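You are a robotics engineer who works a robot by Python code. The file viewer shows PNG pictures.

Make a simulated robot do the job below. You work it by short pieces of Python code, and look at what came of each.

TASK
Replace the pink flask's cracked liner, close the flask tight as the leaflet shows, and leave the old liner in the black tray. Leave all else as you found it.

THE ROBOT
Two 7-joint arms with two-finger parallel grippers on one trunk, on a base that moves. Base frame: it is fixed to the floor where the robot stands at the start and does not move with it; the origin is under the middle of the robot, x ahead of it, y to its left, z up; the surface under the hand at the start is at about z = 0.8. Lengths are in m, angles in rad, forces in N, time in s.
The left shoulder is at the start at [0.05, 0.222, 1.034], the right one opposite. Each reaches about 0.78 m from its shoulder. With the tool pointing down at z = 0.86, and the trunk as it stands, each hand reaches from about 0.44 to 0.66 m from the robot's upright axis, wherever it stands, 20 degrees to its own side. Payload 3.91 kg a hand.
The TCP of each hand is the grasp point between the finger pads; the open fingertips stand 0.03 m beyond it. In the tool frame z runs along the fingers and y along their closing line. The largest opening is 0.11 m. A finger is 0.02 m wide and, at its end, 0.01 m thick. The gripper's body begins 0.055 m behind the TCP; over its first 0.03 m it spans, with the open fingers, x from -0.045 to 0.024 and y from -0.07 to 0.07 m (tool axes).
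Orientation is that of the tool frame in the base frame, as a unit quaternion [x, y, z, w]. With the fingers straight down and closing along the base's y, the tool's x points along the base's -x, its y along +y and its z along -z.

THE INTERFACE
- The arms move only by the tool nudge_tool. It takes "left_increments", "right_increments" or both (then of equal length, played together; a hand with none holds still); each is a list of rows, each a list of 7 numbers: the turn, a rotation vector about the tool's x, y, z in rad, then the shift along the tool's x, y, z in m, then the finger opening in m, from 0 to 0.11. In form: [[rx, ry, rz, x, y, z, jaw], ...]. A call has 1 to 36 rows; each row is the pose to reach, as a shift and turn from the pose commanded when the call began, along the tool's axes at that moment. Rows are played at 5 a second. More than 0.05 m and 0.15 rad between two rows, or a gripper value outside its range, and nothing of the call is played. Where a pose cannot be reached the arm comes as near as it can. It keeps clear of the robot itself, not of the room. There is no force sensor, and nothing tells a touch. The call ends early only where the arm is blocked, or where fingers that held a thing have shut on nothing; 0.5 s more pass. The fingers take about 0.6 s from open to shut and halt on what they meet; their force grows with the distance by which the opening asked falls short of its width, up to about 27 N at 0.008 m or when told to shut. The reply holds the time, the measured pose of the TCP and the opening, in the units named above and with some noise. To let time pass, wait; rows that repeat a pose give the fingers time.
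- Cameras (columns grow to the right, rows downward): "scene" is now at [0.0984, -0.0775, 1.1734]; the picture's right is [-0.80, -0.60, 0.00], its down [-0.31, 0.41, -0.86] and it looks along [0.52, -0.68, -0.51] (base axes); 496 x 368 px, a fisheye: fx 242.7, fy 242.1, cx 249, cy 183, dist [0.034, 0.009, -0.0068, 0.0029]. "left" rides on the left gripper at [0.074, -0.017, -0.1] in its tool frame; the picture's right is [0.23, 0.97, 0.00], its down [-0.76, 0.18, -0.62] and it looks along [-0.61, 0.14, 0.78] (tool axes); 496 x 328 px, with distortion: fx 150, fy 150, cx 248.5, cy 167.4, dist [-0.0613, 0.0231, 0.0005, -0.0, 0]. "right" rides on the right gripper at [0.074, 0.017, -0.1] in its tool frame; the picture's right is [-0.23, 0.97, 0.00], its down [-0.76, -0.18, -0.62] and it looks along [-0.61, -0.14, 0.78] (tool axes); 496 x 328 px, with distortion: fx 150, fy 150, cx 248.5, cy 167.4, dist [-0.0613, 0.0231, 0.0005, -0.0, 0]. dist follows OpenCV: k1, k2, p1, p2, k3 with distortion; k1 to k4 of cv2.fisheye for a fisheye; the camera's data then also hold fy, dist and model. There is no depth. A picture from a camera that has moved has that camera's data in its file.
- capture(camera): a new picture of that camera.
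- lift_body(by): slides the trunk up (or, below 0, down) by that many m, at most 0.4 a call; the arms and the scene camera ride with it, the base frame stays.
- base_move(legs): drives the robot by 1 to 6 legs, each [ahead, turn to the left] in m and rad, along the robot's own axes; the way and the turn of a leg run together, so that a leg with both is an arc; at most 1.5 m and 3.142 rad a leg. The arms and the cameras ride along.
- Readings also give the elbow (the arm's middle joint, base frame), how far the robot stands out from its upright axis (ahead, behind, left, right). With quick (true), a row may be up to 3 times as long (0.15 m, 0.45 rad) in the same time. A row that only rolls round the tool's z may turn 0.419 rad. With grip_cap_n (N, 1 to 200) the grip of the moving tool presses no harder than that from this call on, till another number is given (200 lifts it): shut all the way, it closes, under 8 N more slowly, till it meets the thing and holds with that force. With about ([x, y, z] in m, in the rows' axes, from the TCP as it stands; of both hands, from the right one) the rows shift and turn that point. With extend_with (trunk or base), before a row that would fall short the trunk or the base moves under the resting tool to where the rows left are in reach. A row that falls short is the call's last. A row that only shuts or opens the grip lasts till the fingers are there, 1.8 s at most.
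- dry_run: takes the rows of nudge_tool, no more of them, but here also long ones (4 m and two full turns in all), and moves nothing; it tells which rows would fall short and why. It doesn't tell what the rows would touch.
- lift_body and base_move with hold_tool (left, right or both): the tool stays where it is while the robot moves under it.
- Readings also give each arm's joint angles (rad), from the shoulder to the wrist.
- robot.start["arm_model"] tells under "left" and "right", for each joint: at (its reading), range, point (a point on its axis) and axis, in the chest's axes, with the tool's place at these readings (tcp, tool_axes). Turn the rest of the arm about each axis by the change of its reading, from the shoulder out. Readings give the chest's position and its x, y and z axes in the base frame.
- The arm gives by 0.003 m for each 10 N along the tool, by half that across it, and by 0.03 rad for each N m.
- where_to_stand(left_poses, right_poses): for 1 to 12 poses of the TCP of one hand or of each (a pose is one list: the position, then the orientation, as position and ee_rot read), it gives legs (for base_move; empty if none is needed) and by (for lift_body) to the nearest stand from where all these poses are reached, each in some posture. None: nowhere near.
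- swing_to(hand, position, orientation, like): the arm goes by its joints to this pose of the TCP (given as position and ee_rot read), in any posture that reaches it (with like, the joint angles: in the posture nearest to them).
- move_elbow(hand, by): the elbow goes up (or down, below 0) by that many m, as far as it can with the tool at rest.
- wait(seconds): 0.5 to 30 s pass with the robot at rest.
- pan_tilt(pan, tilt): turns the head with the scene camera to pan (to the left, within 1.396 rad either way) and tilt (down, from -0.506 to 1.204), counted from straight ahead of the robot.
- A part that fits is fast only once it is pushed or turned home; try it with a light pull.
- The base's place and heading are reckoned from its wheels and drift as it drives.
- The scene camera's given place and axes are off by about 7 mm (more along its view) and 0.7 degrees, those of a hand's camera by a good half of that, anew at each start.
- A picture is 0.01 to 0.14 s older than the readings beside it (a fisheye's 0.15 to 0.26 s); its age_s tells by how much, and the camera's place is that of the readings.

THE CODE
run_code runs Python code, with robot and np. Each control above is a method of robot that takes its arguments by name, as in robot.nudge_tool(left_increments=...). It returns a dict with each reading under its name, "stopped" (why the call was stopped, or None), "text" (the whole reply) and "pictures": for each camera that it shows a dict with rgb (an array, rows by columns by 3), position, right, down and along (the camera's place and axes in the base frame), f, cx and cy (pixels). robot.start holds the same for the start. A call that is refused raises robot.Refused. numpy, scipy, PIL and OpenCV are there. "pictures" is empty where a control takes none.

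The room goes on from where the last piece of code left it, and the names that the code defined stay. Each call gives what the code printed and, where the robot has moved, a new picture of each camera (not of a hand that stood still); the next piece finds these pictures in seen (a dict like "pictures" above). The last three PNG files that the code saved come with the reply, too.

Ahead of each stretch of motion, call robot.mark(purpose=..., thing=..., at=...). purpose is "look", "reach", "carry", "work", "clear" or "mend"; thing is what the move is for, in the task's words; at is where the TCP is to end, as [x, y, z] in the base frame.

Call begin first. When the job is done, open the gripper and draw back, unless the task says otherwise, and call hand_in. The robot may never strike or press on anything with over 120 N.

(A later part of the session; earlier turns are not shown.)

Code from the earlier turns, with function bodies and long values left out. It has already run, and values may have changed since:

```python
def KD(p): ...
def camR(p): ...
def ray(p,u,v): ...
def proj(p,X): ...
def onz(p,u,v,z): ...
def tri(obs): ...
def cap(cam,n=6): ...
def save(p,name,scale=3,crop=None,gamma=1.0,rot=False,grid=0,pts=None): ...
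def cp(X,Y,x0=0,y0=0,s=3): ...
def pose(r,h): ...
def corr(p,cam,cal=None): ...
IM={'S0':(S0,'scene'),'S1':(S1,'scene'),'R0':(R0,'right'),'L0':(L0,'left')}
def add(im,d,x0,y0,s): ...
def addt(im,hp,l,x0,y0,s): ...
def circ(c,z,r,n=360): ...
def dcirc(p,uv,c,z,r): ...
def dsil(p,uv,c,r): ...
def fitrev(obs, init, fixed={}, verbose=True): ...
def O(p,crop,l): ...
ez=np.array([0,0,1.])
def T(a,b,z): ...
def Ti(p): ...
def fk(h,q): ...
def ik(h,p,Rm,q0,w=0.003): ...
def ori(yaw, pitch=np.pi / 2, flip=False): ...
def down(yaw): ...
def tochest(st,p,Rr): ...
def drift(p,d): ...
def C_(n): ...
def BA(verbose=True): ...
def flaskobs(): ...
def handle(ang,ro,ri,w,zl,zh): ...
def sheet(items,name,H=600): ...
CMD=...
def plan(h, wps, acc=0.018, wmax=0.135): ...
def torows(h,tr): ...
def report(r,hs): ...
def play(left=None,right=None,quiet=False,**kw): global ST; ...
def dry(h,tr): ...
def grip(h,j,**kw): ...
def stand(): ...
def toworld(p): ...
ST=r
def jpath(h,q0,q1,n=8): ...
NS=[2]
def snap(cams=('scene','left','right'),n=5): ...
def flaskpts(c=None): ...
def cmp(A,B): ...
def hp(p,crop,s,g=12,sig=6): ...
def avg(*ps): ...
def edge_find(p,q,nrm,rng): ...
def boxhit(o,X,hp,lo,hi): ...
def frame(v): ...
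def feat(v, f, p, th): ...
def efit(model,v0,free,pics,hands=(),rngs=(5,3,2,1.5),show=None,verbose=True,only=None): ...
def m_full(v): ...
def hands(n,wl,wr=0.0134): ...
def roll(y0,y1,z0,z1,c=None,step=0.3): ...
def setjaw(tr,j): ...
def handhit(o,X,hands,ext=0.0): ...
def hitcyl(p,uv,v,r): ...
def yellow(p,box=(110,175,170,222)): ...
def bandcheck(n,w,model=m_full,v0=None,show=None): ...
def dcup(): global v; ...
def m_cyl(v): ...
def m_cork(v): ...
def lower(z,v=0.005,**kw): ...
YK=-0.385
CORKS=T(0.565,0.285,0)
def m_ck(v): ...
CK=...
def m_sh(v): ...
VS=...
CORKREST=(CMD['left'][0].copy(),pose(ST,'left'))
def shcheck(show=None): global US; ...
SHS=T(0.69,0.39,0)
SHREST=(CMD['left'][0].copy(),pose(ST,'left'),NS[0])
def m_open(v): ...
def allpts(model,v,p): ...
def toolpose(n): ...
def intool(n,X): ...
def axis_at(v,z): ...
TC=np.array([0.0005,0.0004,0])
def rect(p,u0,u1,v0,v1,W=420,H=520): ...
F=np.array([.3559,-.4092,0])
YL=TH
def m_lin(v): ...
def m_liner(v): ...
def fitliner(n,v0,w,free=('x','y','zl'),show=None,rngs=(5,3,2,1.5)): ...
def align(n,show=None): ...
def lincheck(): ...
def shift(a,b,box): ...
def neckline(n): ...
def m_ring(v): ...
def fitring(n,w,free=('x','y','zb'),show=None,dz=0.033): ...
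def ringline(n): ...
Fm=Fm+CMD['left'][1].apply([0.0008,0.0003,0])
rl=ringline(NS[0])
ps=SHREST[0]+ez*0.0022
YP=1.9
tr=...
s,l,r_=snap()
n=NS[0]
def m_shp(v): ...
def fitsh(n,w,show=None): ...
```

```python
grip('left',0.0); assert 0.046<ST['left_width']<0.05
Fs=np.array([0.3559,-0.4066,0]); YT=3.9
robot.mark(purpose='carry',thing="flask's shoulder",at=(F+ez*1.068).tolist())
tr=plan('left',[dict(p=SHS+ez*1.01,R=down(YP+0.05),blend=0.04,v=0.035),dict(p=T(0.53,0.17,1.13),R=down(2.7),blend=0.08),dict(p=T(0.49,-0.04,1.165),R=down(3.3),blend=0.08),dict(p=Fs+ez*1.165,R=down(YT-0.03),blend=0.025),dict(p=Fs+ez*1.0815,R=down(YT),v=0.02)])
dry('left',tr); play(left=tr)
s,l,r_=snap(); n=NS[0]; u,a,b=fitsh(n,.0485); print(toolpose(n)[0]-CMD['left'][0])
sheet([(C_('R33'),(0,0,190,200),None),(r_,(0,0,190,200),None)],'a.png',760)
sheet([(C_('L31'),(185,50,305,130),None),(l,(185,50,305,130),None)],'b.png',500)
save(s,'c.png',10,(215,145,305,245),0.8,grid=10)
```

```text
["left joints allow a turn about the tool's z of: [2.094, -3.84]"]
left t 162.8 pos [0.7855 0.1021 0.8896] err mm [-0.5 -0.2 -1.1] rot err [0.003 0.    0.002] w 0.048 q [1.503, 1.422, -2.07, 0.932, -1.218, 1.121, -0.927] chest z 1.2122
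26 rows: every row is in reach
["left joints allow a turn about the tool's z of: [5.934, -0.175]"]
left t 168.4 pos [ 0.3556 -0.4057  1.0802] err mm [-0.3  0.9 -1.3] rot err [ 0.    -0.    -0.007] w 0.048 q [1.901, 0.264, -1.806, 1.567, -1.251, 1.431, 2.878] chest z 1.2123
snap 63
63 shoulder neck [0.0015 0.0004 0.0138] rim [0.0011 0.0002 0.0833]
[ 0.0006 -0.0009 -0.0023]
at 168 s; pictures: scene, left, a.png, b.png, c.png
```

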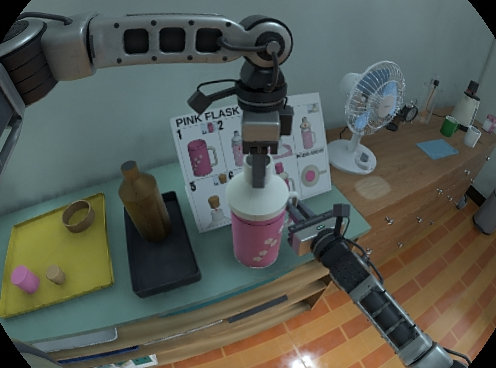

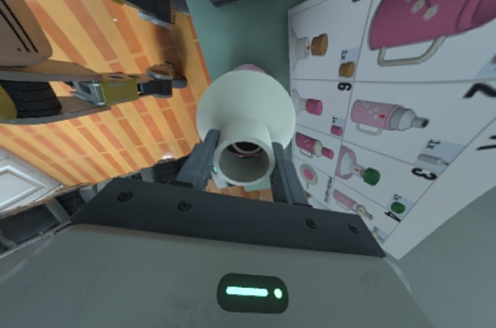

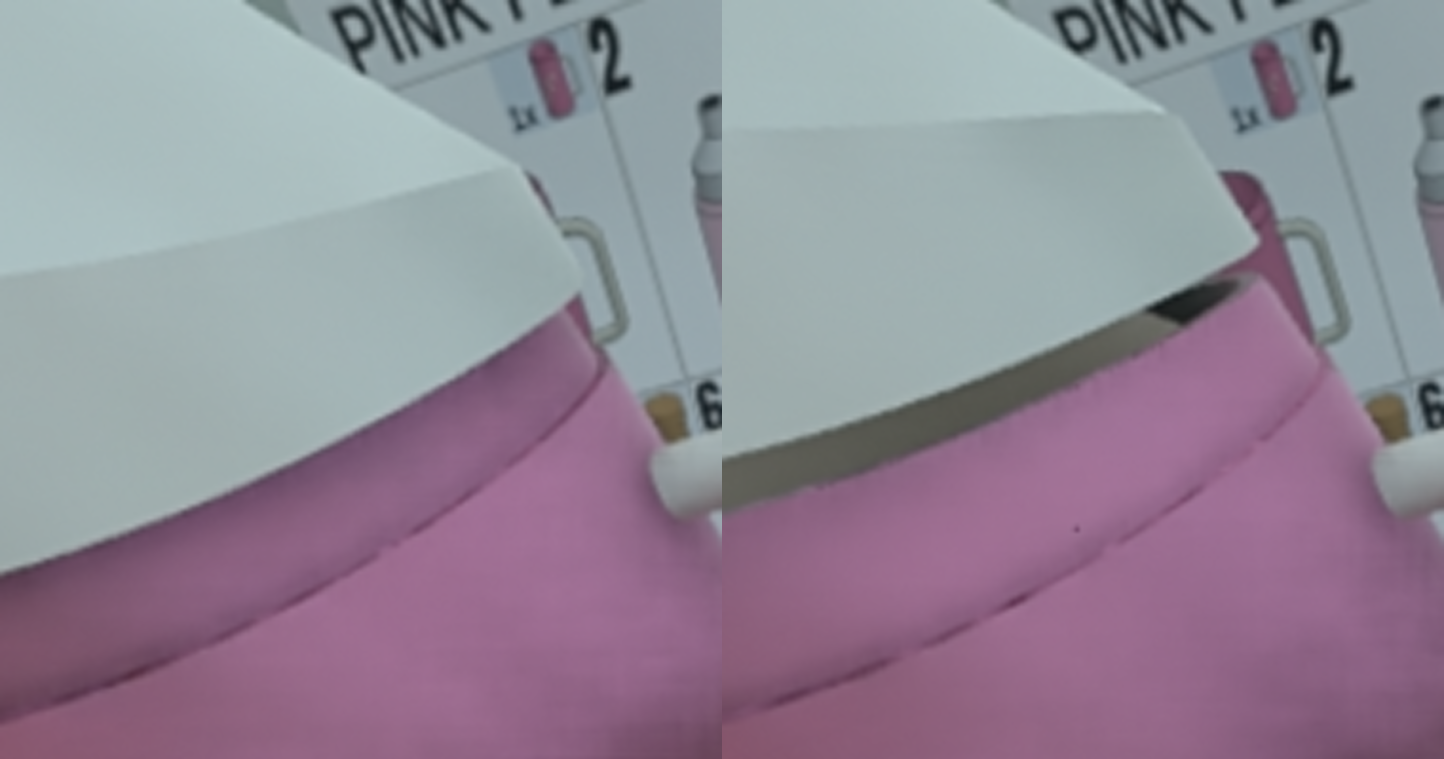

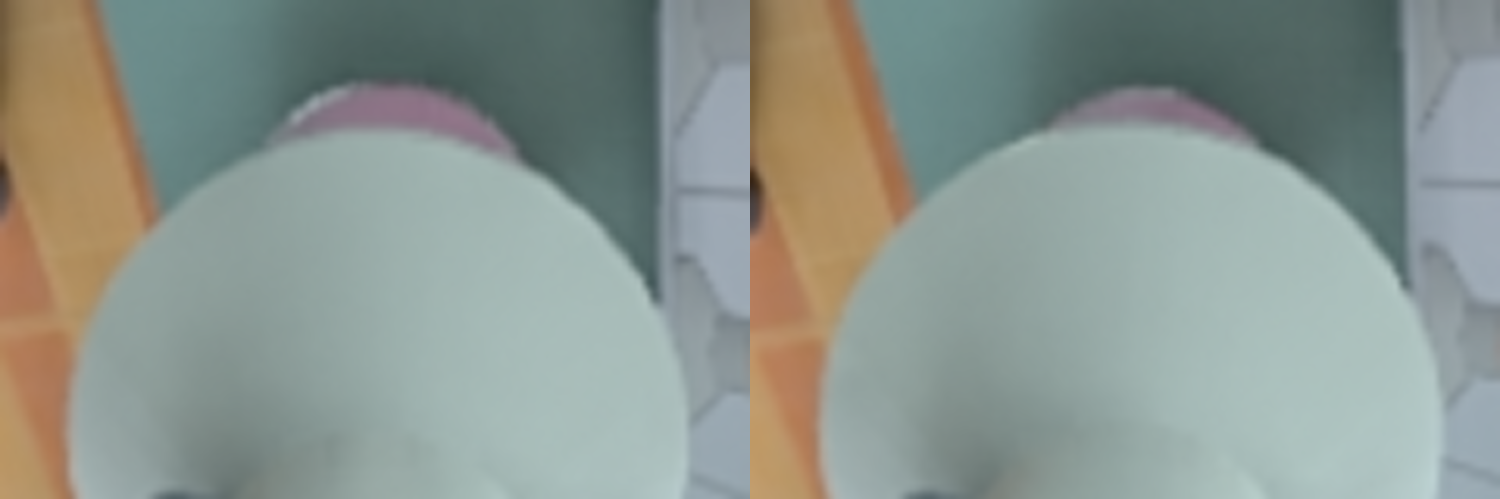

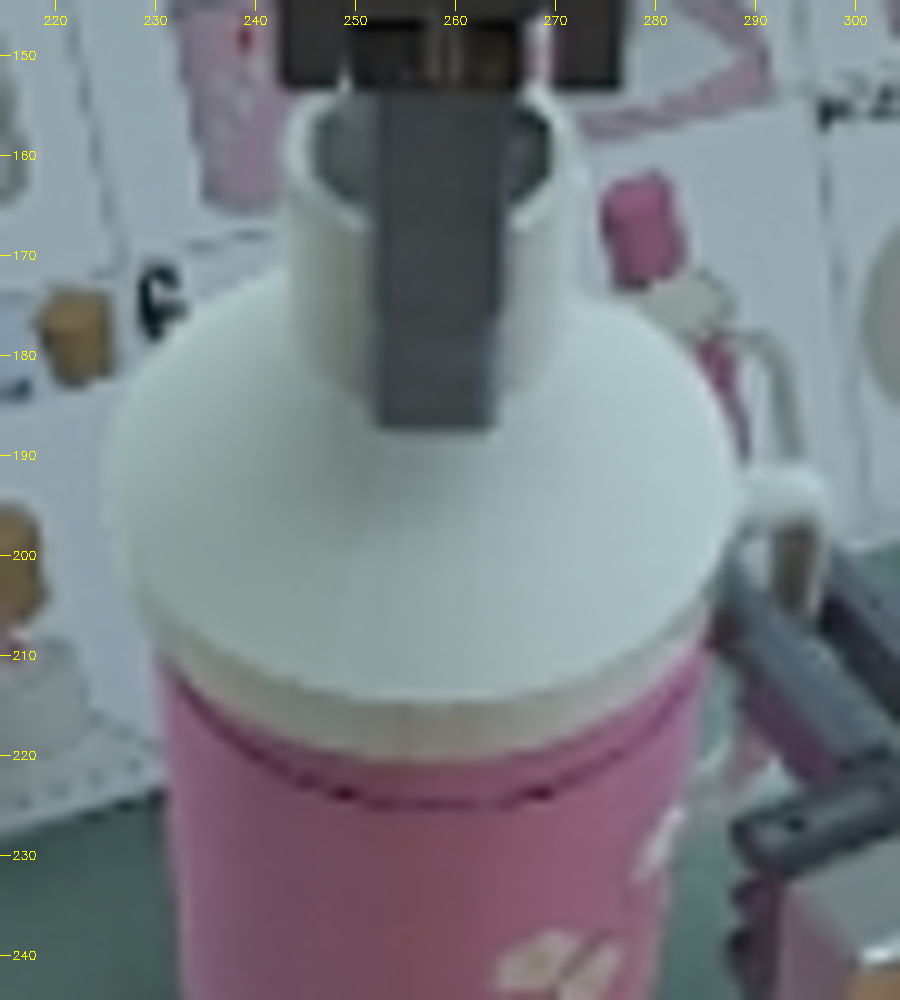

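```python
def shalign(n,ds):
    s,l,r_=[C_(c+str(n)) for c in 'SLR']; H=hands(n,.0485)
    def m_a(v): return {'b1':('c',.9755+v['ds'],.0582),'b2':('c',.9918+v['ds'],.0582),'bs':('s',.9755+v['ds'],.9918+v['ds'],.0582)},[(.8,.0559),(.9755+v['ds']-1e-4,.053),(.9755+v['ds'],.0582),(.9918+v['ds'],.0582),(1.0267+v['ds'],.0245),(1.0637+v['ds'],.0245)]
    def m_b(v): return {'bot':('c',.7995,.0559),'body':('s',.81,.965,.0559),'step':('c',.9758,.0555)},m_a(dict(ds=ds))[1]
    a=efit(m_a,dict(x=.356,y=-.408,ds=ds),['x','y','ds'],[r_],H,rngs=(12,7,4,2,1.5),verbose=False); ds=a['ds']
    print(n,'right: shoulder',np.array([a['x'],a['y'],a['ds']]))
    a=efit(m_a,dict(x=.356,y=-.408,ds=ds),['x','y'],[s],H,rngs=(3,2,1.5),verbose=False,only=[['b1','b2']])
    b=efit(m_b,dict(x=.3553,y=-.409,zp=.98),['x','y','tx','ty'],[s],H,rngs=(3,2,1.5),verbose=False,only=[['bot','body']+(['step'] if ds>.011 else [])])
    print('  scene: shoulder',np.array([a['x'],a['y']]),'shell',np.array([b[k] for k in('x','y','tx','ty')]))
shalign(33,.012); shalign(63,.02)
```

```text
33 right: shoulder [ 0.3551 -0.4109  0.0126]
  scene: shoulder [ 0.3552 -0.4101] shell [ 0.3576 -0.4133  0.0207  0.0153]
63 right: shoulder [ 0.3564 -0.4069  0.0179]
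  scene: shoulder [ 0.3573 -0.4079] shell [ 0.3541 -0.4091 -0.0066 -0.0062]
at 168 s; pictures: none, as the robot has not moved
```

```python
Fs=Fs+[-0.0015,-0.0023,0]
play(left=plan('left',[dict(p=Fs+ez*1.080,v=0.003),dict(p=Fs+ez*1.0675,v=0.004)])); report(ST,['right'])
s,l,r_=snap(); n=NS[0]; u,a,b=fitsh(n,.0485); print(toolpose(n)[0]-CMD['left'][0]); shalign(n,.009)
sheet([(C_('R31'),(0,0,190,200),None),(r_,(0,0,190,200),None)],'a.png',760)
sheet([(C_('L31'),(185,50,305,190),None),(l,(185,50,305,190),None)],'b.png',700)
```

```text
["left joints allow a turn about the tool's z of: [5.934, -0.175]"]
left t 169.7 pos [ 0.3533 -0.4109  1.0682] err mm [-1.1 -2.   0.7] rot err [-0.001  0.004 -0.007] w 0.048 q [1.878, 0.25, -1.817, 1.55, -1.264, 1.415, 2.873] chest z 1.2127
right t 169.7 pos [ 0.3172 -0.4981  0.911 ] err mm [-2.8  1.9 -0.5] rot err [ 0.004  0.004 -0.004] w 0.0134 q [0.072, 0.408, -0.602, 1.831, -0.237, -0.281, -2.519] chest z 1.2127
snap 64
64 shoulder neck [0.0015 0.0005 0.0138] rim [0.0012 0.0003 0.0833]
[-0.0001 -0.0026  0.0014]
64 right: shoulder [ 0.3542 -0.4104  0.0076]
  scene: shoulder [ 0.3549 -0.4101] shell [ 0.3588 -0.415   0.0344  0.0237]
at 170 s; pictures: scene, left, a.png, b.png
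```

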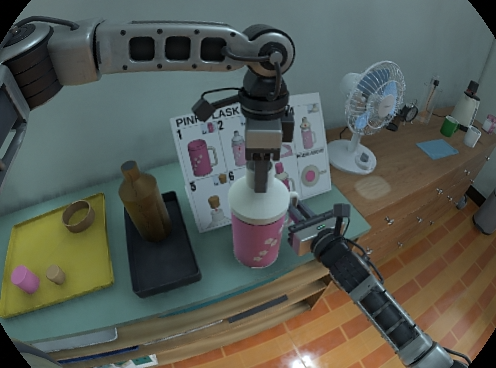

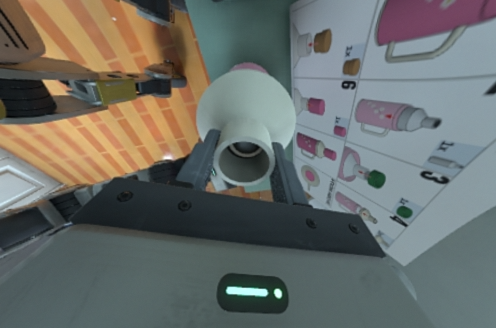

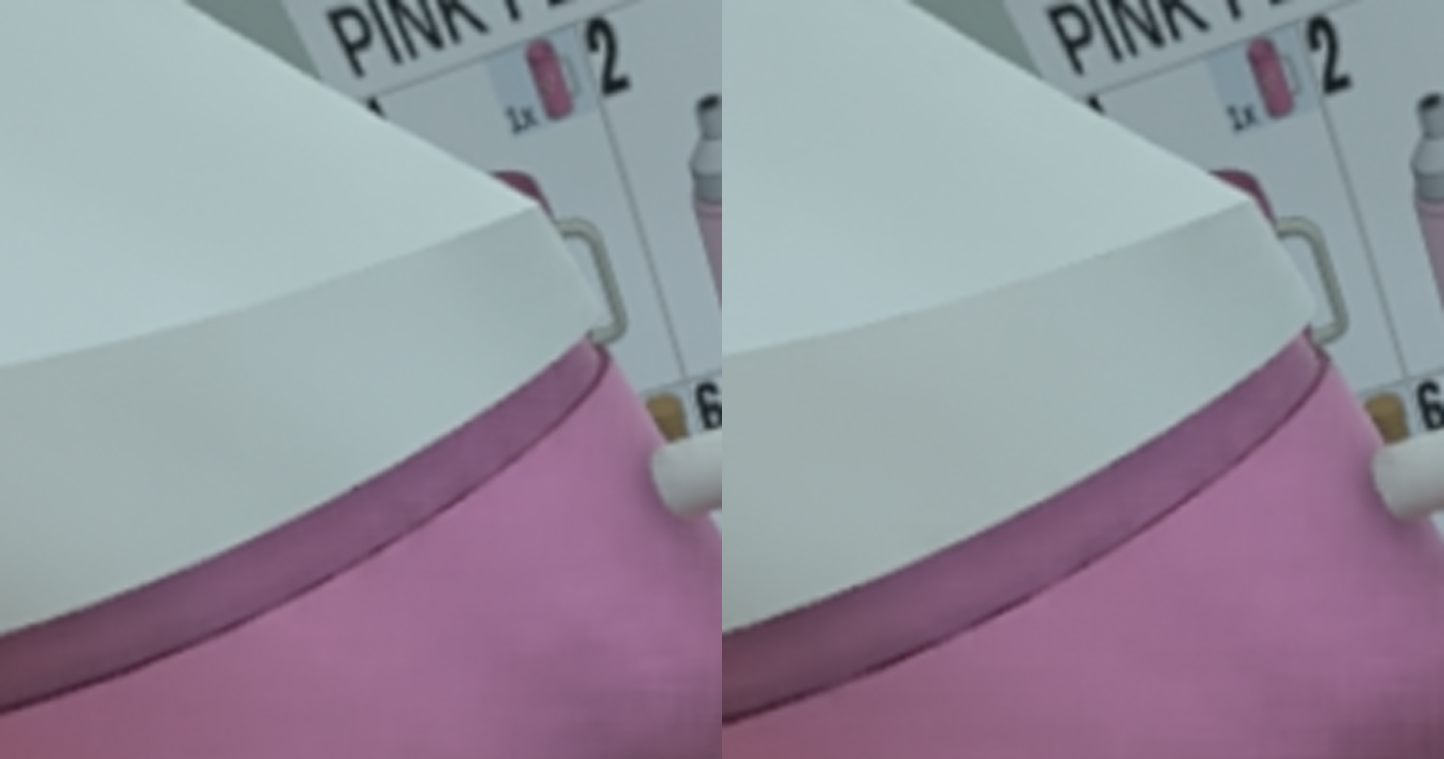

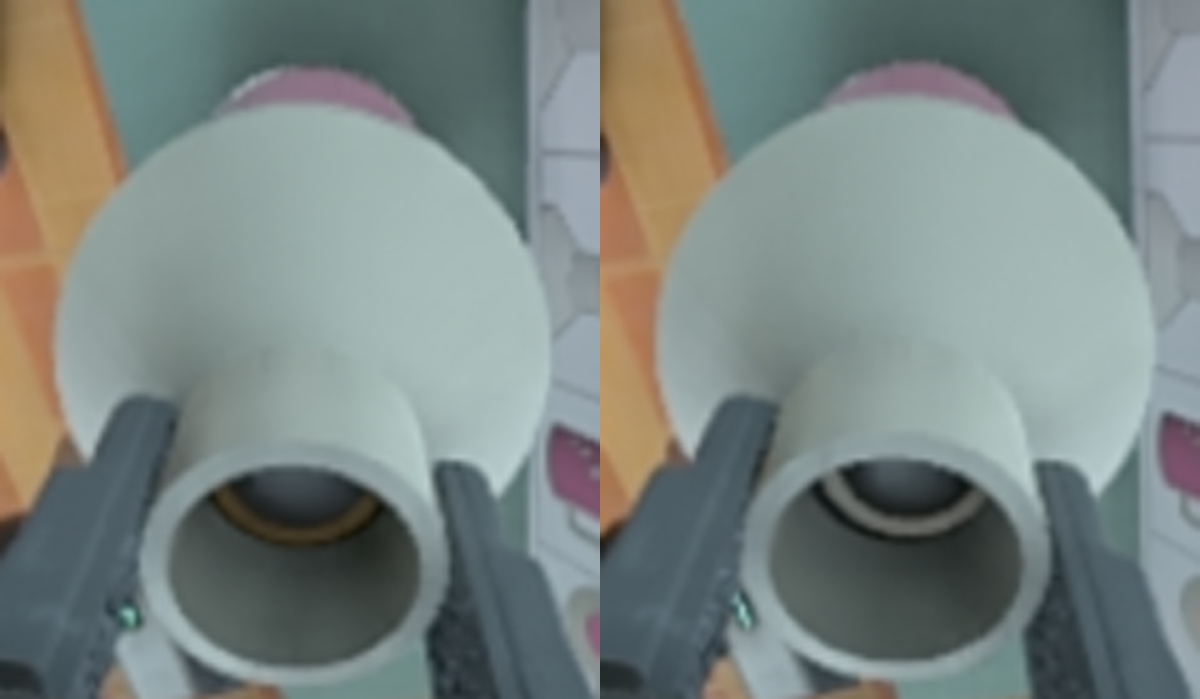

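```python
def gap(n):
    a=IM['R%d'%n][0]['rgb']; out=[]
    for x in(10,50,90):
        pr=a[100:215,x:x+3].mean(1); pk=(pr[:,0]-pr[:,1])/(pr[:,0]+pr[:,1]); g=pk[2:]-pk[:-2]; i=g.argmax()+1
        L=pr[:,1]; gl=np.maximum(L[:-2]-L[2:],0); m=np.arange(i-4,i+3); top=101+(m*gl[m]).sum()/gl[m].sum()
        Rr=pr[:,0]; g2=Rr[2:]-Rr[:-2]; j=i+g2[i:i+35].argmax(); out.append((round(float(top),1),int(101+j),round(float(g2[j]))))
    return out
for k in(25,26,27,31,64): print(k,gap(k))
robot.mark(purpose='work',thing="flask's shoulder",at=(F+ez*1.06).tolist())
Fs=np.array([0.3556,-0.4073,0])
play(left=roll(YT,YT-2.0,1.0675,1.0665,c=Fs,step=0.3)); snap(); n=NS[0]; print(gap(n),toolpose(n)[0]-CMD['left'][0])
assert gap(n)[0][0]>gap(64)[0][0]+1.5
play(left=roll(YT-2.0,YT-5.68,1.0665,1.0642,step=0.38)); report(ST,['right']); PB=snap(); n=NS[0]; print(gap(n),toolpose(n)[0]-CMD['left'][0])
cmp([C_(c+'27') for c in 'SLR'],PB)
```

```text
25 [(186.9, 189, 7), (171.5, 174, 7), (151.3, 154, 7)]
26 [(187.4, 190, 8), (171.5, 174, 10), (150.9, 154, 11)]
27 [(176.2, 185, 47), (160.7, 170, 35), (140.6, 150, 36)]
31 [(163.0, 184, 51), (147.8, 170, 45), (128.5, 150, 41)]
64 [(162.4, 187, 47), (146.9, 172, 49), (127.4, 151, 31)]
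["left joints allow a turn about the tool's z of: [3.84, -2.094]"]
left t 171.6 pos [ 0.355  -0.4096  1.0683] err mm [-0.6 -2.3  1.8] rot err [ 0.004 -0.001 -0.001] w 0.0478 q [1.777, 0.271, -1.689, 1.553, -1.368, 1.517, 0.908] chest z 1.2129
snap 65
[(166.4, 187, 45), (150.9, 171, 40), (131.3, 151, 35)] [-0.0009 -0.0024  0.0007]
["left joints allow a turn about the tool's z of: [0.175, -5.76]"]
left t 174.1 pos [ 0.355  -0.4109  1.0656] err mm [-0.6 -3.6  1.4] rot err [-0.003  0.     0.007] w 0.0478 q [1.653, 0.278, -1.539, 1.559, -1.494, 1.621, -2.751] chest z 1.2143
right t 174.1 pos [ 0.3169 -0.4978  0.9112] err mm [-3.1  2.2 -0.3] rot err [ 0.    -0.001 -0.001] w 0.0134 q [0.068, 0.407, -0.602, 1.831, -0.241, -0.276, -2.52] chest z 1.2143
snap 66
[(174.5, 186, 47), (159.0, 171, 40), (138.8, 151, 40)] [-0.0001 -0.0029  0.0009]
at 174 s; pictures: scene, left, a.png, b.png, c.png
```

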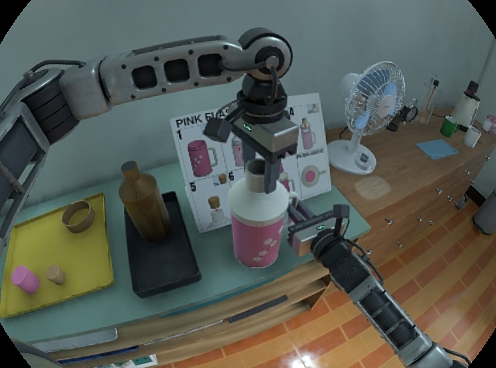

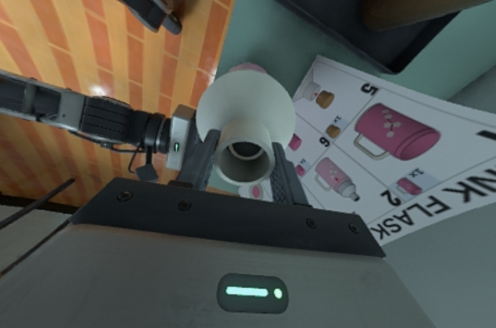

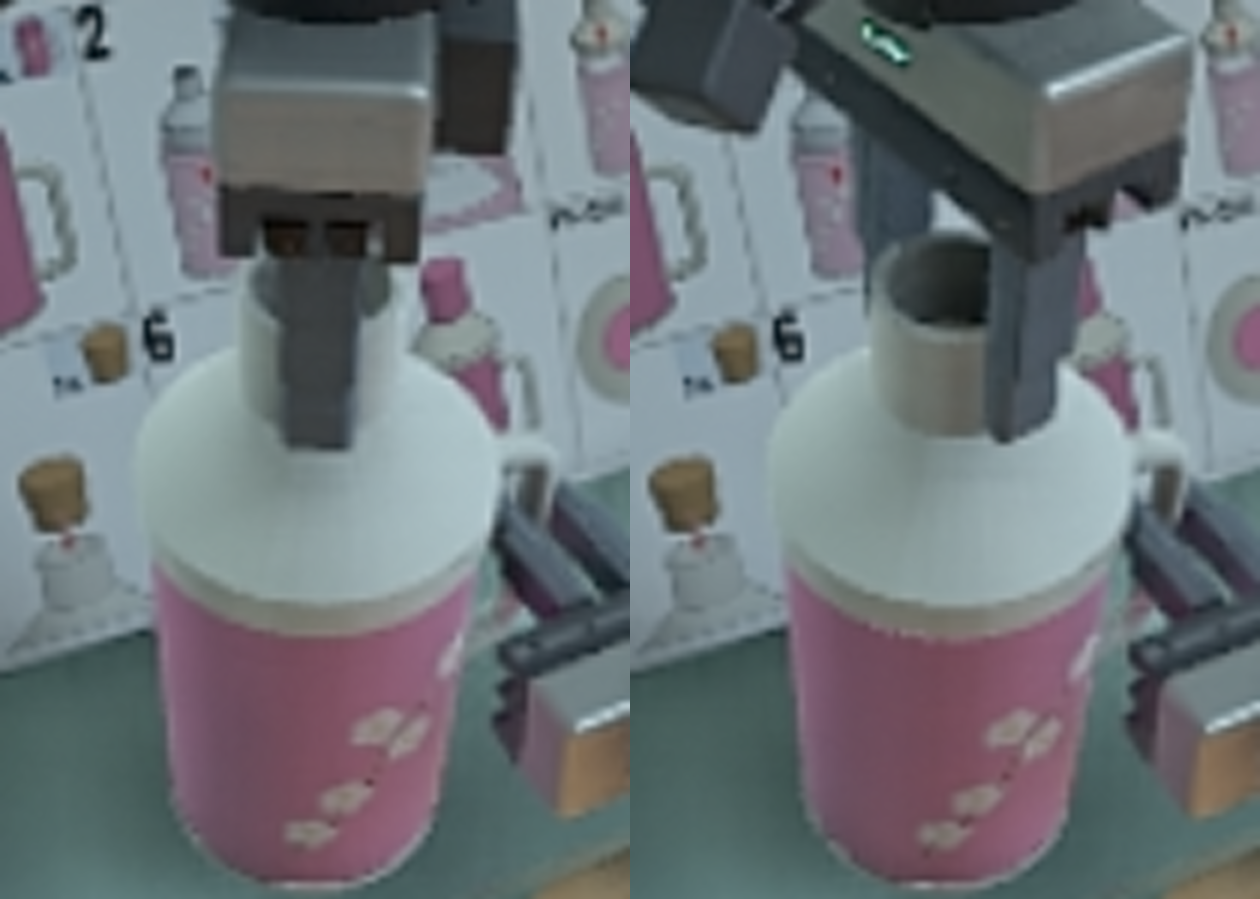

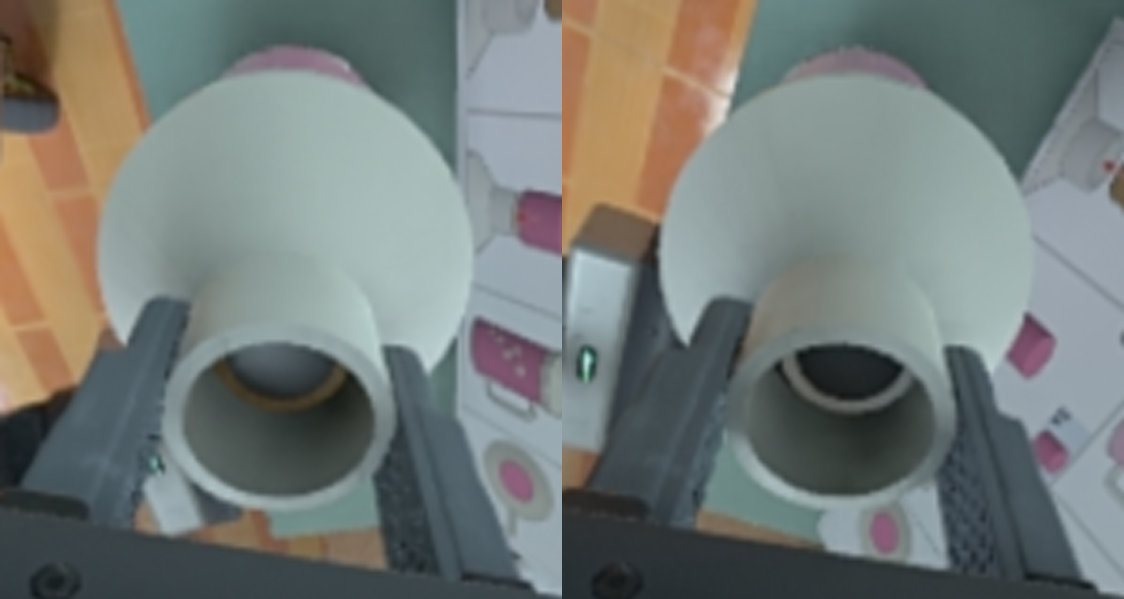

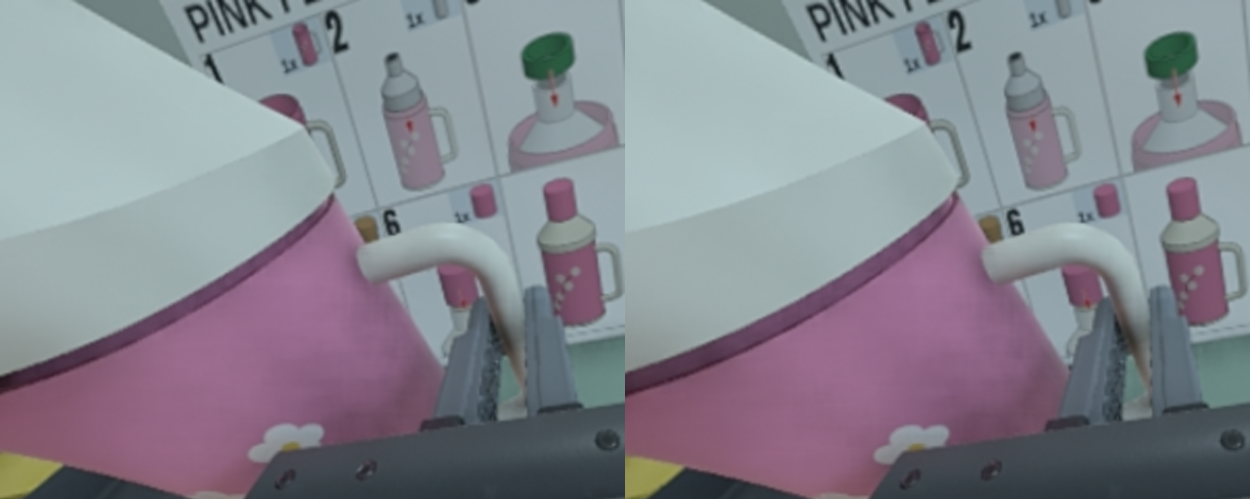

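```python
def regrip(y_from,y_to,z,opening,fit):
    global Fs
    play(left=[(Fs+ez*z,down(y_from),0.0),(Fs+ez*z,down(y_from),opening)],quiet=True)
    play(left=roll(y_from,y_to,z,z,step=0.41),quiet=True)
    snap(); d=fit(NS[0])-TC; d[2]=0; assert np.linalg.norm(d)<0.006
    Fs=Fs+CMD['left'][1].apply(0.8*d)
    play(left=[(Fs+ez*z,down(y_to),opening-0.008),(Fs+ez*z,down(y_to),0.0)])
regrip(-1.78,2.2,1.066,0.068,lambda n:fitsh(n,.068)[1])
play(left=roll(2.2,-1.78,1.0655,1.0615,step=0.38)); report(ST,['right']); PB=snap(); n=NS[0]; print(gap(n),toolpose(n)[0]-CMD['left'][0]); fitsh(n,.048)
sheet([(C_('R26'),(0,60,200,225),None),(PB[2],(0,60,200,225),None)],'a.png',600)
```

```text
["left joints allow a turn about the tool's z of: [0.175, -5.76]"]
["left joints allow a turn about the tool's z of: [4.189, -2.269]"]
snap 67
67 shoulder neck [0.0017 0.0001 0.0142] rim [ 0.0012 -0.      0.0837]
["left joints allow a turn about the tool's z of: [4.189, -2.269]"]
left t 178.6 pos [ 0.3554 -0.4087  1.0661] err mm [-1.  -0.8  0.1] rot err [-0.003 -0.001 -0.003] w 0.0476 q [1.777, 0.276, -1.695, 1.562, -1.37, 1.506, 1.206] chest z 1.2138
["left joints allow a turn about the tool's z of: [0.175, -5.76]"]
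left t 181.4 pos [ 0.3553 -0.4087  1.0625] err mm [-1.1 -0.8  1. ] rot err [-0.002 -0.001 -0.002] w 0.0476 q [1.662, 0.281, -1.557, 1.562, -1.484, 1.607, -2.758] chest z 1.214
right t 181.4 pos [ 0.3169 -0.4975  0.9112] err mm [-3.1  2.5 -0.3] rot err [ 0.002 -0.002 -0.002] w 0.0134 q [0.068, 0.407, -0.602, 1.831, -0.241, -0.272, -2.52] chest z 1.214
snap 68
[(182.3, 186, 48), (166.5, 170, 39), (146.3, 150, 33)] [ 0.0006 -0.0021  0.0021]
68 shoulder neck [0.0007 0.0005 0.0144] rim [0.0002 0.0001 0.0839]
at 181 s; pictures: scene, a.png
```

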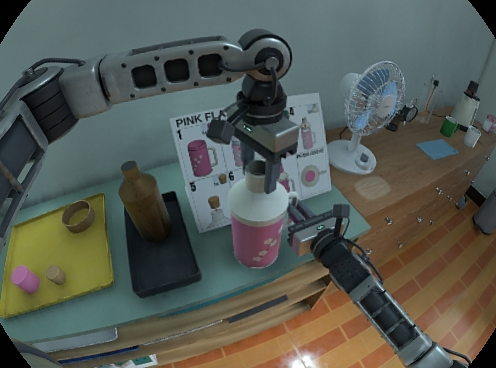

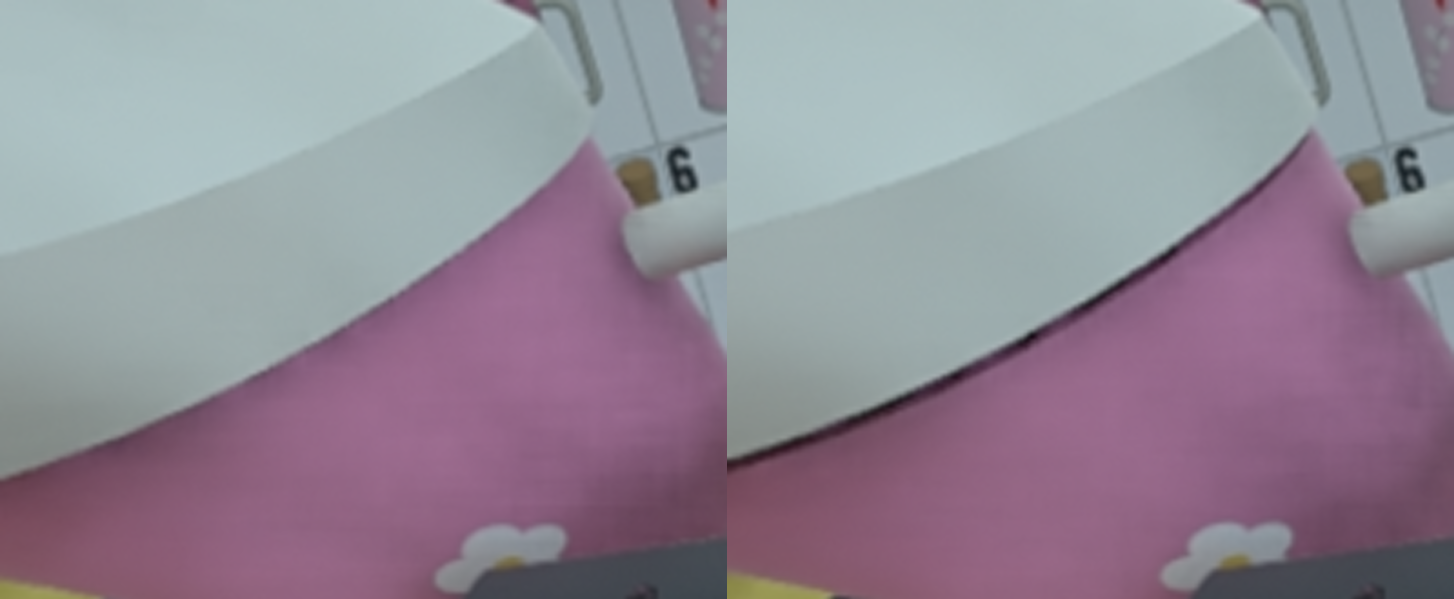

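```python
regrip(-1.78,2.0,1.0635,0.068,lambda n:fitsh(n,.068)[1])
def tstate(ref):
    PB=snap(); n=NS[0]; tp,Q=toolpose(n); A,B=IM['R%d'%ref][0],IM['R%d'%n][0]
    print('gap',[g[0] for g in gap(n)],'lag mm',np.round((tp-CMD['left'][0])*1e3,1),'rot',np.round((Q*CMD['left'][1].inv()).as_rotvec(),4),'\n  flowers in scene',np.round(shift(IM['S%d'%ref][0],IM['S%d'%n][0],(250,234,277,262))-shift(IM['S%d'%ref][0],IM['S%d'%n][0],(185,135,222,225)),2),'handle',np.round(shift(A,B,(165,112,186,142)),2),'right hand',np.round((B['position']-A['position'])*1e3,1))
    return PB
ref=NS[0]
play(left=roll(2.0,-0.55,1.063,1.0595,step=0.33),quiet=True); PB=tstate(ref); ref=NS[0]
play(left=roll(-0.55,-0.8,1.0595,1.0585,step=0.1),quiet=True); PB=tstate(ref)
```

```text
["left joints allow a turn about the tool's z of: [0.175, -5.76]"]
["left joints allow a turn about the tool's z of: [4.014, -2.443]"]
snap 69
69 shoulder neck [-0.0002  0.0004  0.014 ] rim [-0.0007 -0.0001  0.0835]
["left joints allow a turn about the tool's z of: [4.014, -2.443]"]
left t 185.9 pos [ 0.3554 -0.4088  1.0628] err mm [-0.8 -1.4 -0.7] rot err [-0.002  0.004 -0.003] w 0.0483 q [1.765, 0.278, -1.691, 1.566, -1.381, 1.503, 1.007] chest z 1.2143
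["left joints allow a turn about the tool's z of: [1.396, -4.538]"]
snap 70
gap [187.3, 171.5, 151.1] lag mm [-0.8 -1.9  1. ] rot [-0.0016 -0.0059  0.0016] 
  flowers in scene [-0.02  0.2 ] handle [0.03 0.01] right hand [-0.6  0.8  0.1]
["left joints allow a turn about the tool's z of: [1.222, -5.236]"]
snap 71
gap [187.6, 171.9, 151.6] lag mm [-0.4 -1.8  2.3] rot [-0.0011 -0.0052  0.0144] 
  flowers in scene [-0.12 -0.04] handle [-0.12 -0.08] right hand [ 0.   0.9 -1.5]
at 189 s; pictures: scene, left
```

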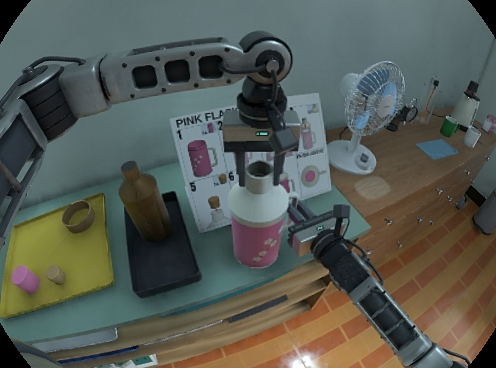

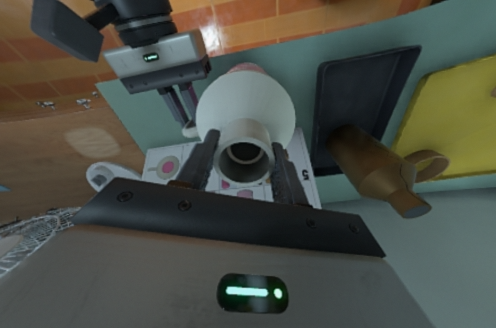

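```python
play(left=roll(-0.8,-0.97,1.0585,1.058,step=0.1),quiet=True); PB=tstate(ref); fitsh(NS[0],.048); print(ST['left_width'])
```

```text
["left joints allow a turn about the tool's z of: [1.047, -5.411]"]
snap 72
gap [187.6, 172.0, 151.8] lag mm [-0.  -2.2  2.5] rot [-0.0044 -0.0064  0.0181] 
  flowers in scene [-0.28 -0.02] handle [ 0.01 -0.26] right hand [-0.2  1.  -1.5]
72 shoulder neck [0.0008 0.0005 0.0139] rim [0.0006 0.0002 0.0834]
0.0488
at 190 s; pictures: scene, left
```

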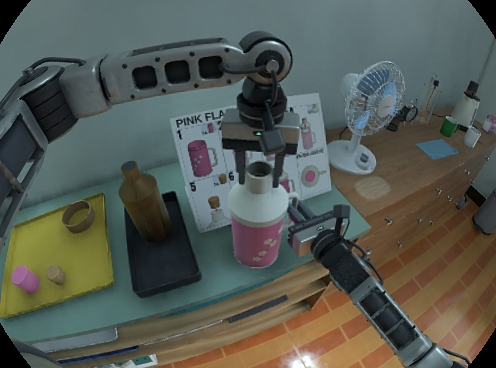

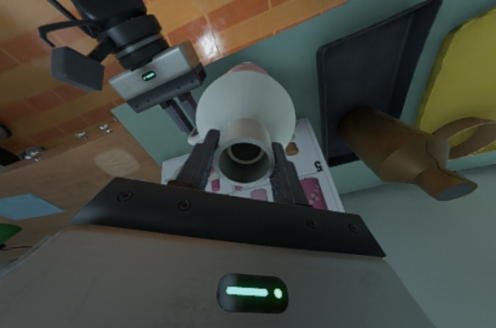

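```python
def bandy(n,xs=range(60,150,3)):
    a=IM['R%d'%n][0]['rgb']; out=[]
    for x in xs:
        pr=a[85:200,x:x+3].mean(1); pk=(pr[:,0]-pr[:,1])/(pr[:,0]+pr[:,1]); i=(pk[2:]-pk[:-2]).argmax()+1
        L=pr[:,1]; hi=L[i-6:i-4].mean(); lo=L[i+4:i+6].mean(); out.append(85+i-4.5+((L[i-4:i+4]-lo)/(hi-lo)).sum())
    return np.mean(out)
def fine(n,ref):
    A,B=IM['R%d'%ref][0],IM['R%d'%n][0]; h=shift(A,B,(165,112,186,142)); f=shift(A,B,(118,198,160,212))
    print(n,'band',round(bandy(n)-bandy(ref),2),'handle',np.round(h,2),'flower',np.round(f,2))
play(left=roll(-0.97,-1.25,1.058,1.058,step=0.1),quiet=True); PB=tstate(ref); print(ST['left_width'])
for k in(16,19,22,24,25,26,70,71,72,73): fine(k,70)
```

```text
["left joints allow a turn about the tool's z of: [0.698, -5.236]"]
snap 73
gap [185.1, 170.0, 150.3] lag mm [ 1.3 -2.9  1.6] rot [-0.0012 -0.0007  0.0199] 
  flowers in scene [-1.34 -0.84] handle [ 0.46 -1.15] right hand [ 0.7 -0.1 -1.3]
0.0479
16 band -0.18 handle [ 0.36 -0.64] flower [-0.52 -1.39]
19 band -0.07 handle [ 0.19 -0.5 ] flower [-0.66 -1.15]
22 band 0.34 handle [ 0.19 -0.41] flower [-0.61 -0.74]
24 band 0.3 handle [ 0.15 -0.34] flower [-0.58 -0.71]
25 band 0.31 handle [ 0.18 -0.35] flower [-0.57 -0.7 ]
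26 band -0.31 handle [-0.15  0.27] flower [0.36 0.53]
70 band 0.0 handle [ 0. -0.] flower [-0. -0.]
71 band 0.46 handle [-0.12 -0.08] flower [-0.06 -0.  ]
72 band 0.63 handle [ 0.01 -0.26] flower [-0.02 -0.34]
73 band -0.73 handle [ 0.46 -1.15] flower [-1.11 -2.4 ]
at 191 s; pictures: scene, left
```

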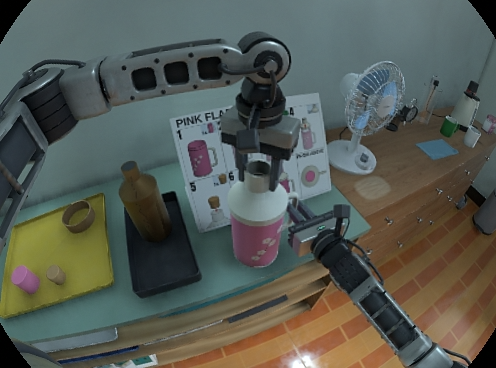

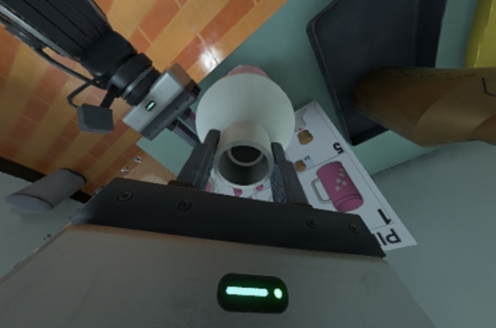

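```python
robot.mark(purpose='clear',thing="flask's shoulder",at=(F+ez*1.14).tolist())
play(left=[(Fs+ez*1.0605,down(-1.235),0.0),(Fs+ez*1.0605,down(-1.235),0.072)],quiet=True)
pk=CORKREST[0]+ez*0.0022
robot.mark(purpose='reach',thing="flask's cork",at=pk.tolist())
tr=plan('left',[dict(p=Fs+ez*1.15,v=0.03,blend=0.03),dict(p=T(0.49,-0.03,1.125),R=down(-0.6),blend=0.08),dict(p=CORKS+ez*0.96,R=down(0.15),jaw=0.066,blend=0.05),dict(p=pk,v=0.022)])
dry('left',tr); play(left=tr); report(ST,['right'])
s,l,r_=snap(); n=NS[0]; NTIGHT=n; fine(n,70)
def fitcork(n,w,show=None,dz=.0135):
    tp=toolpose(n)[0]; u=dict(CK,x=tp[0],y=tp[1],zt=tp[2]-dz,r=.0216,rp=.019)
    u=efit(m_ck,u,['x','y','zt'],[C_('L%d'%n)],hands(n,w),rngs=(4,2.5,1.5),only=[['top','side','mid']],verbose=False,show=show)
    d=intool(n,axis_at(u,u['zt'])); print(n,'cork top in tool',d); return d
for k in(20,21,22): fitcork(k,.0427)
d=fitcork(n,.066,'a.png')
US=efit(m_sh,dict(VS,x=.357,y=-.41),['x','y','tx','ty'],[s],hands(n,.066),rngs=(3,2,1.5),show='b.png'); print(axis_at(US,1.0637))
u=efit(m_sh,dict(VS,x=.357,y=-.41),['x','y','tx','ty'],[C_('S22')],hands(22,.0427),rngs=(3,2,1.5)); print('before',axis_at(u,1.0637))
```

```text
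["left joints allow a turn about the tool's z of: [0.698, -5.236]"]
23 rows: every row is in reach
["left joints allow a turn about the tool's z of: [0.873, -4.887]"]
left t 196.7 pos [0.63   0.0506 0.8559] err mm [-0.7 -1.3 -1.6] rot err [-0.002  0.004 -0.004] w 0.0655 q [1.389, 1.716, -2.0, 1.773, -1.676, 0.97, -2.032] chest z 1.2141
right t 196.7 pos [ 0.3158 -0.4994  0.9106] err mm [-4.2  0.6 -0.9] rot err [ 0.002 -0.     0.004] w 0.0134 q [0.075, 0.415, -0.611, 1.831, -0.246, -0.276, -2.503] chest z 1.2141
snap 74
74 band -0.71 handle [ 0.49 -0.9 ] flower [-1.03 -2.38]
20 cork top in tool [-0.0017  0.0002  0.0158]
21 cork top in tool [0.0017 0.0008 0.0112]
22 cork top in tool [-0.0002 -0.0006  0.014 ]
74 cork top in tool [-0.0014 -0.001   0.0142]
{'x': 0.3583, 'y': -0.4108, 'tx': -0.0016, 'ty': -0.0007} n 580 med 0.16
[ 0.3582 -0.4107  1.0637]
{'x': 0.3568, 'y': -0.4105, 'tx': -0.0001, 'ty': -0.001} n 563 med 0.16
before [ 0.3567 -0.4105  1.0637]
at 197 s; pictures: scene, left, a.png, b.png
```

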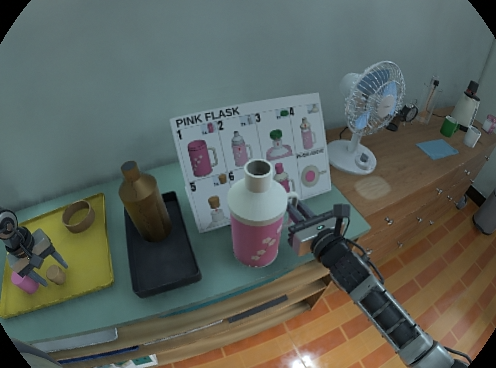

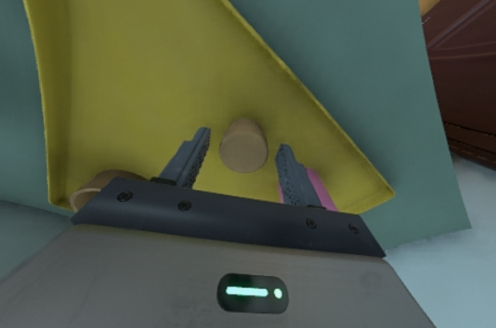

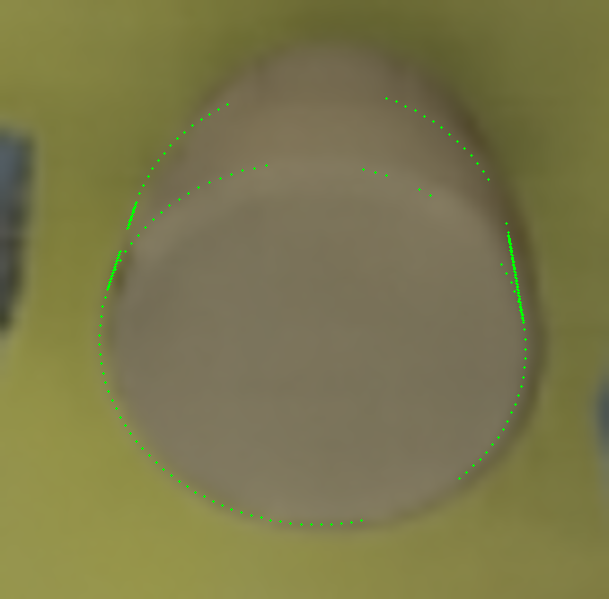

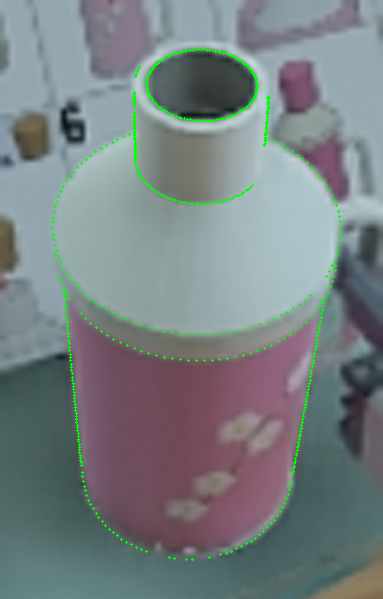

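```python
pg=CMD['left'][0]+CMD['left'][1].apply([-0.0012,-0.0005,-0.002])
play(left=[(pg,down(0.15),0.058),(pg,down(0.15),0.0)]); assert 0.040<ST['left_width']<0.045
F=np.array([.3582,-.4107,0]); Fk=F-[-0.0007,-0.0018,0]
robot.mark(purpose='carry',thing="flask's cork",at=(F+ez*1.097).tolist())
tr=plan('left',[dict(p=pg+ez*0.10,blend=0.05),dict(p=T(0.485,-0.02,1.15),R=down(-0.25),blend=0.08),dict(p=Fk+ez*1.165,R=down(YK),blend=0.02),dict(p=Fk+ez*1.125,v=0.015)])
dry('left',tr); play(left=tr)
s,l,r_=snap(); n=NS[0]
def flaskintool(n,w,z=1.0637):
    u=efit(m_sh,dict(VS,x=F[0],y=F[1],tx=0,ty=0),['x','y','dz'],[C_('L%d'%n)],hands(n,w),rngs=(4,2.5,1.5),only=[['b2']],verbose=False)
    d=intool(n,axis_at(u,z)); print(n,'flask mouth in tool',d); return d
for k in(20,21,n): flaskintool(k,.0427); fitcork(k,.0427,dz=.0135 if k<30 else .016)
sheet([(C_('L21'),(205,95,285,180),None),(l,(205,95,285,180),None)],'a.png',765)
sheet([(C_('S21'),(230,130,290,200),None),(s,(230,130,290,200),None)],'b.png',770)
```

```text
["left joints allow a turn about the tool's z of: [0.873, -4.887]"]
left t 197.7 pos [0.6312 0.0508 0.8576] err mm [-0.7 -0.8 -1.9] rot err [-0.     0.004 -0.004] w 0.0425 q [1.393, 1.719, -1.991, 1.773, -1.672, 0.981, -2.035] chest z 1.2141
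20 rows: every row is in reach
["left joints allow a turn about the tool's z of: [1.571, -4.887]"]
left t 202.1 pos [ 0.3588 -0.4103  1.1244] err mm [-0.1 -1.4 -0.6] rot err [-0.002  0.002 -0.002] w 0.0425 q [1.787, 0.269, -1.529, 1.503, -1.368, 1.681, -1.395] chest z 1.2143
snap 75
20 flask mouth in tool [0.0001 0.0004 0.0299]
20 cork top in tool [-0.0017  0.0002  0.0158]
21 flask mouth in tool [ 0.0012 -0.0001  0.0385]
21 cork top in tool [0.0017 0.0008 0.0112]
75 flask mouth in tool [0.0003 0.0004 0.0594]
75 cork top in tool [0.0021 0.0003 0.0118]
at 202 s; pictures: scene, left, a.png, b.png
```

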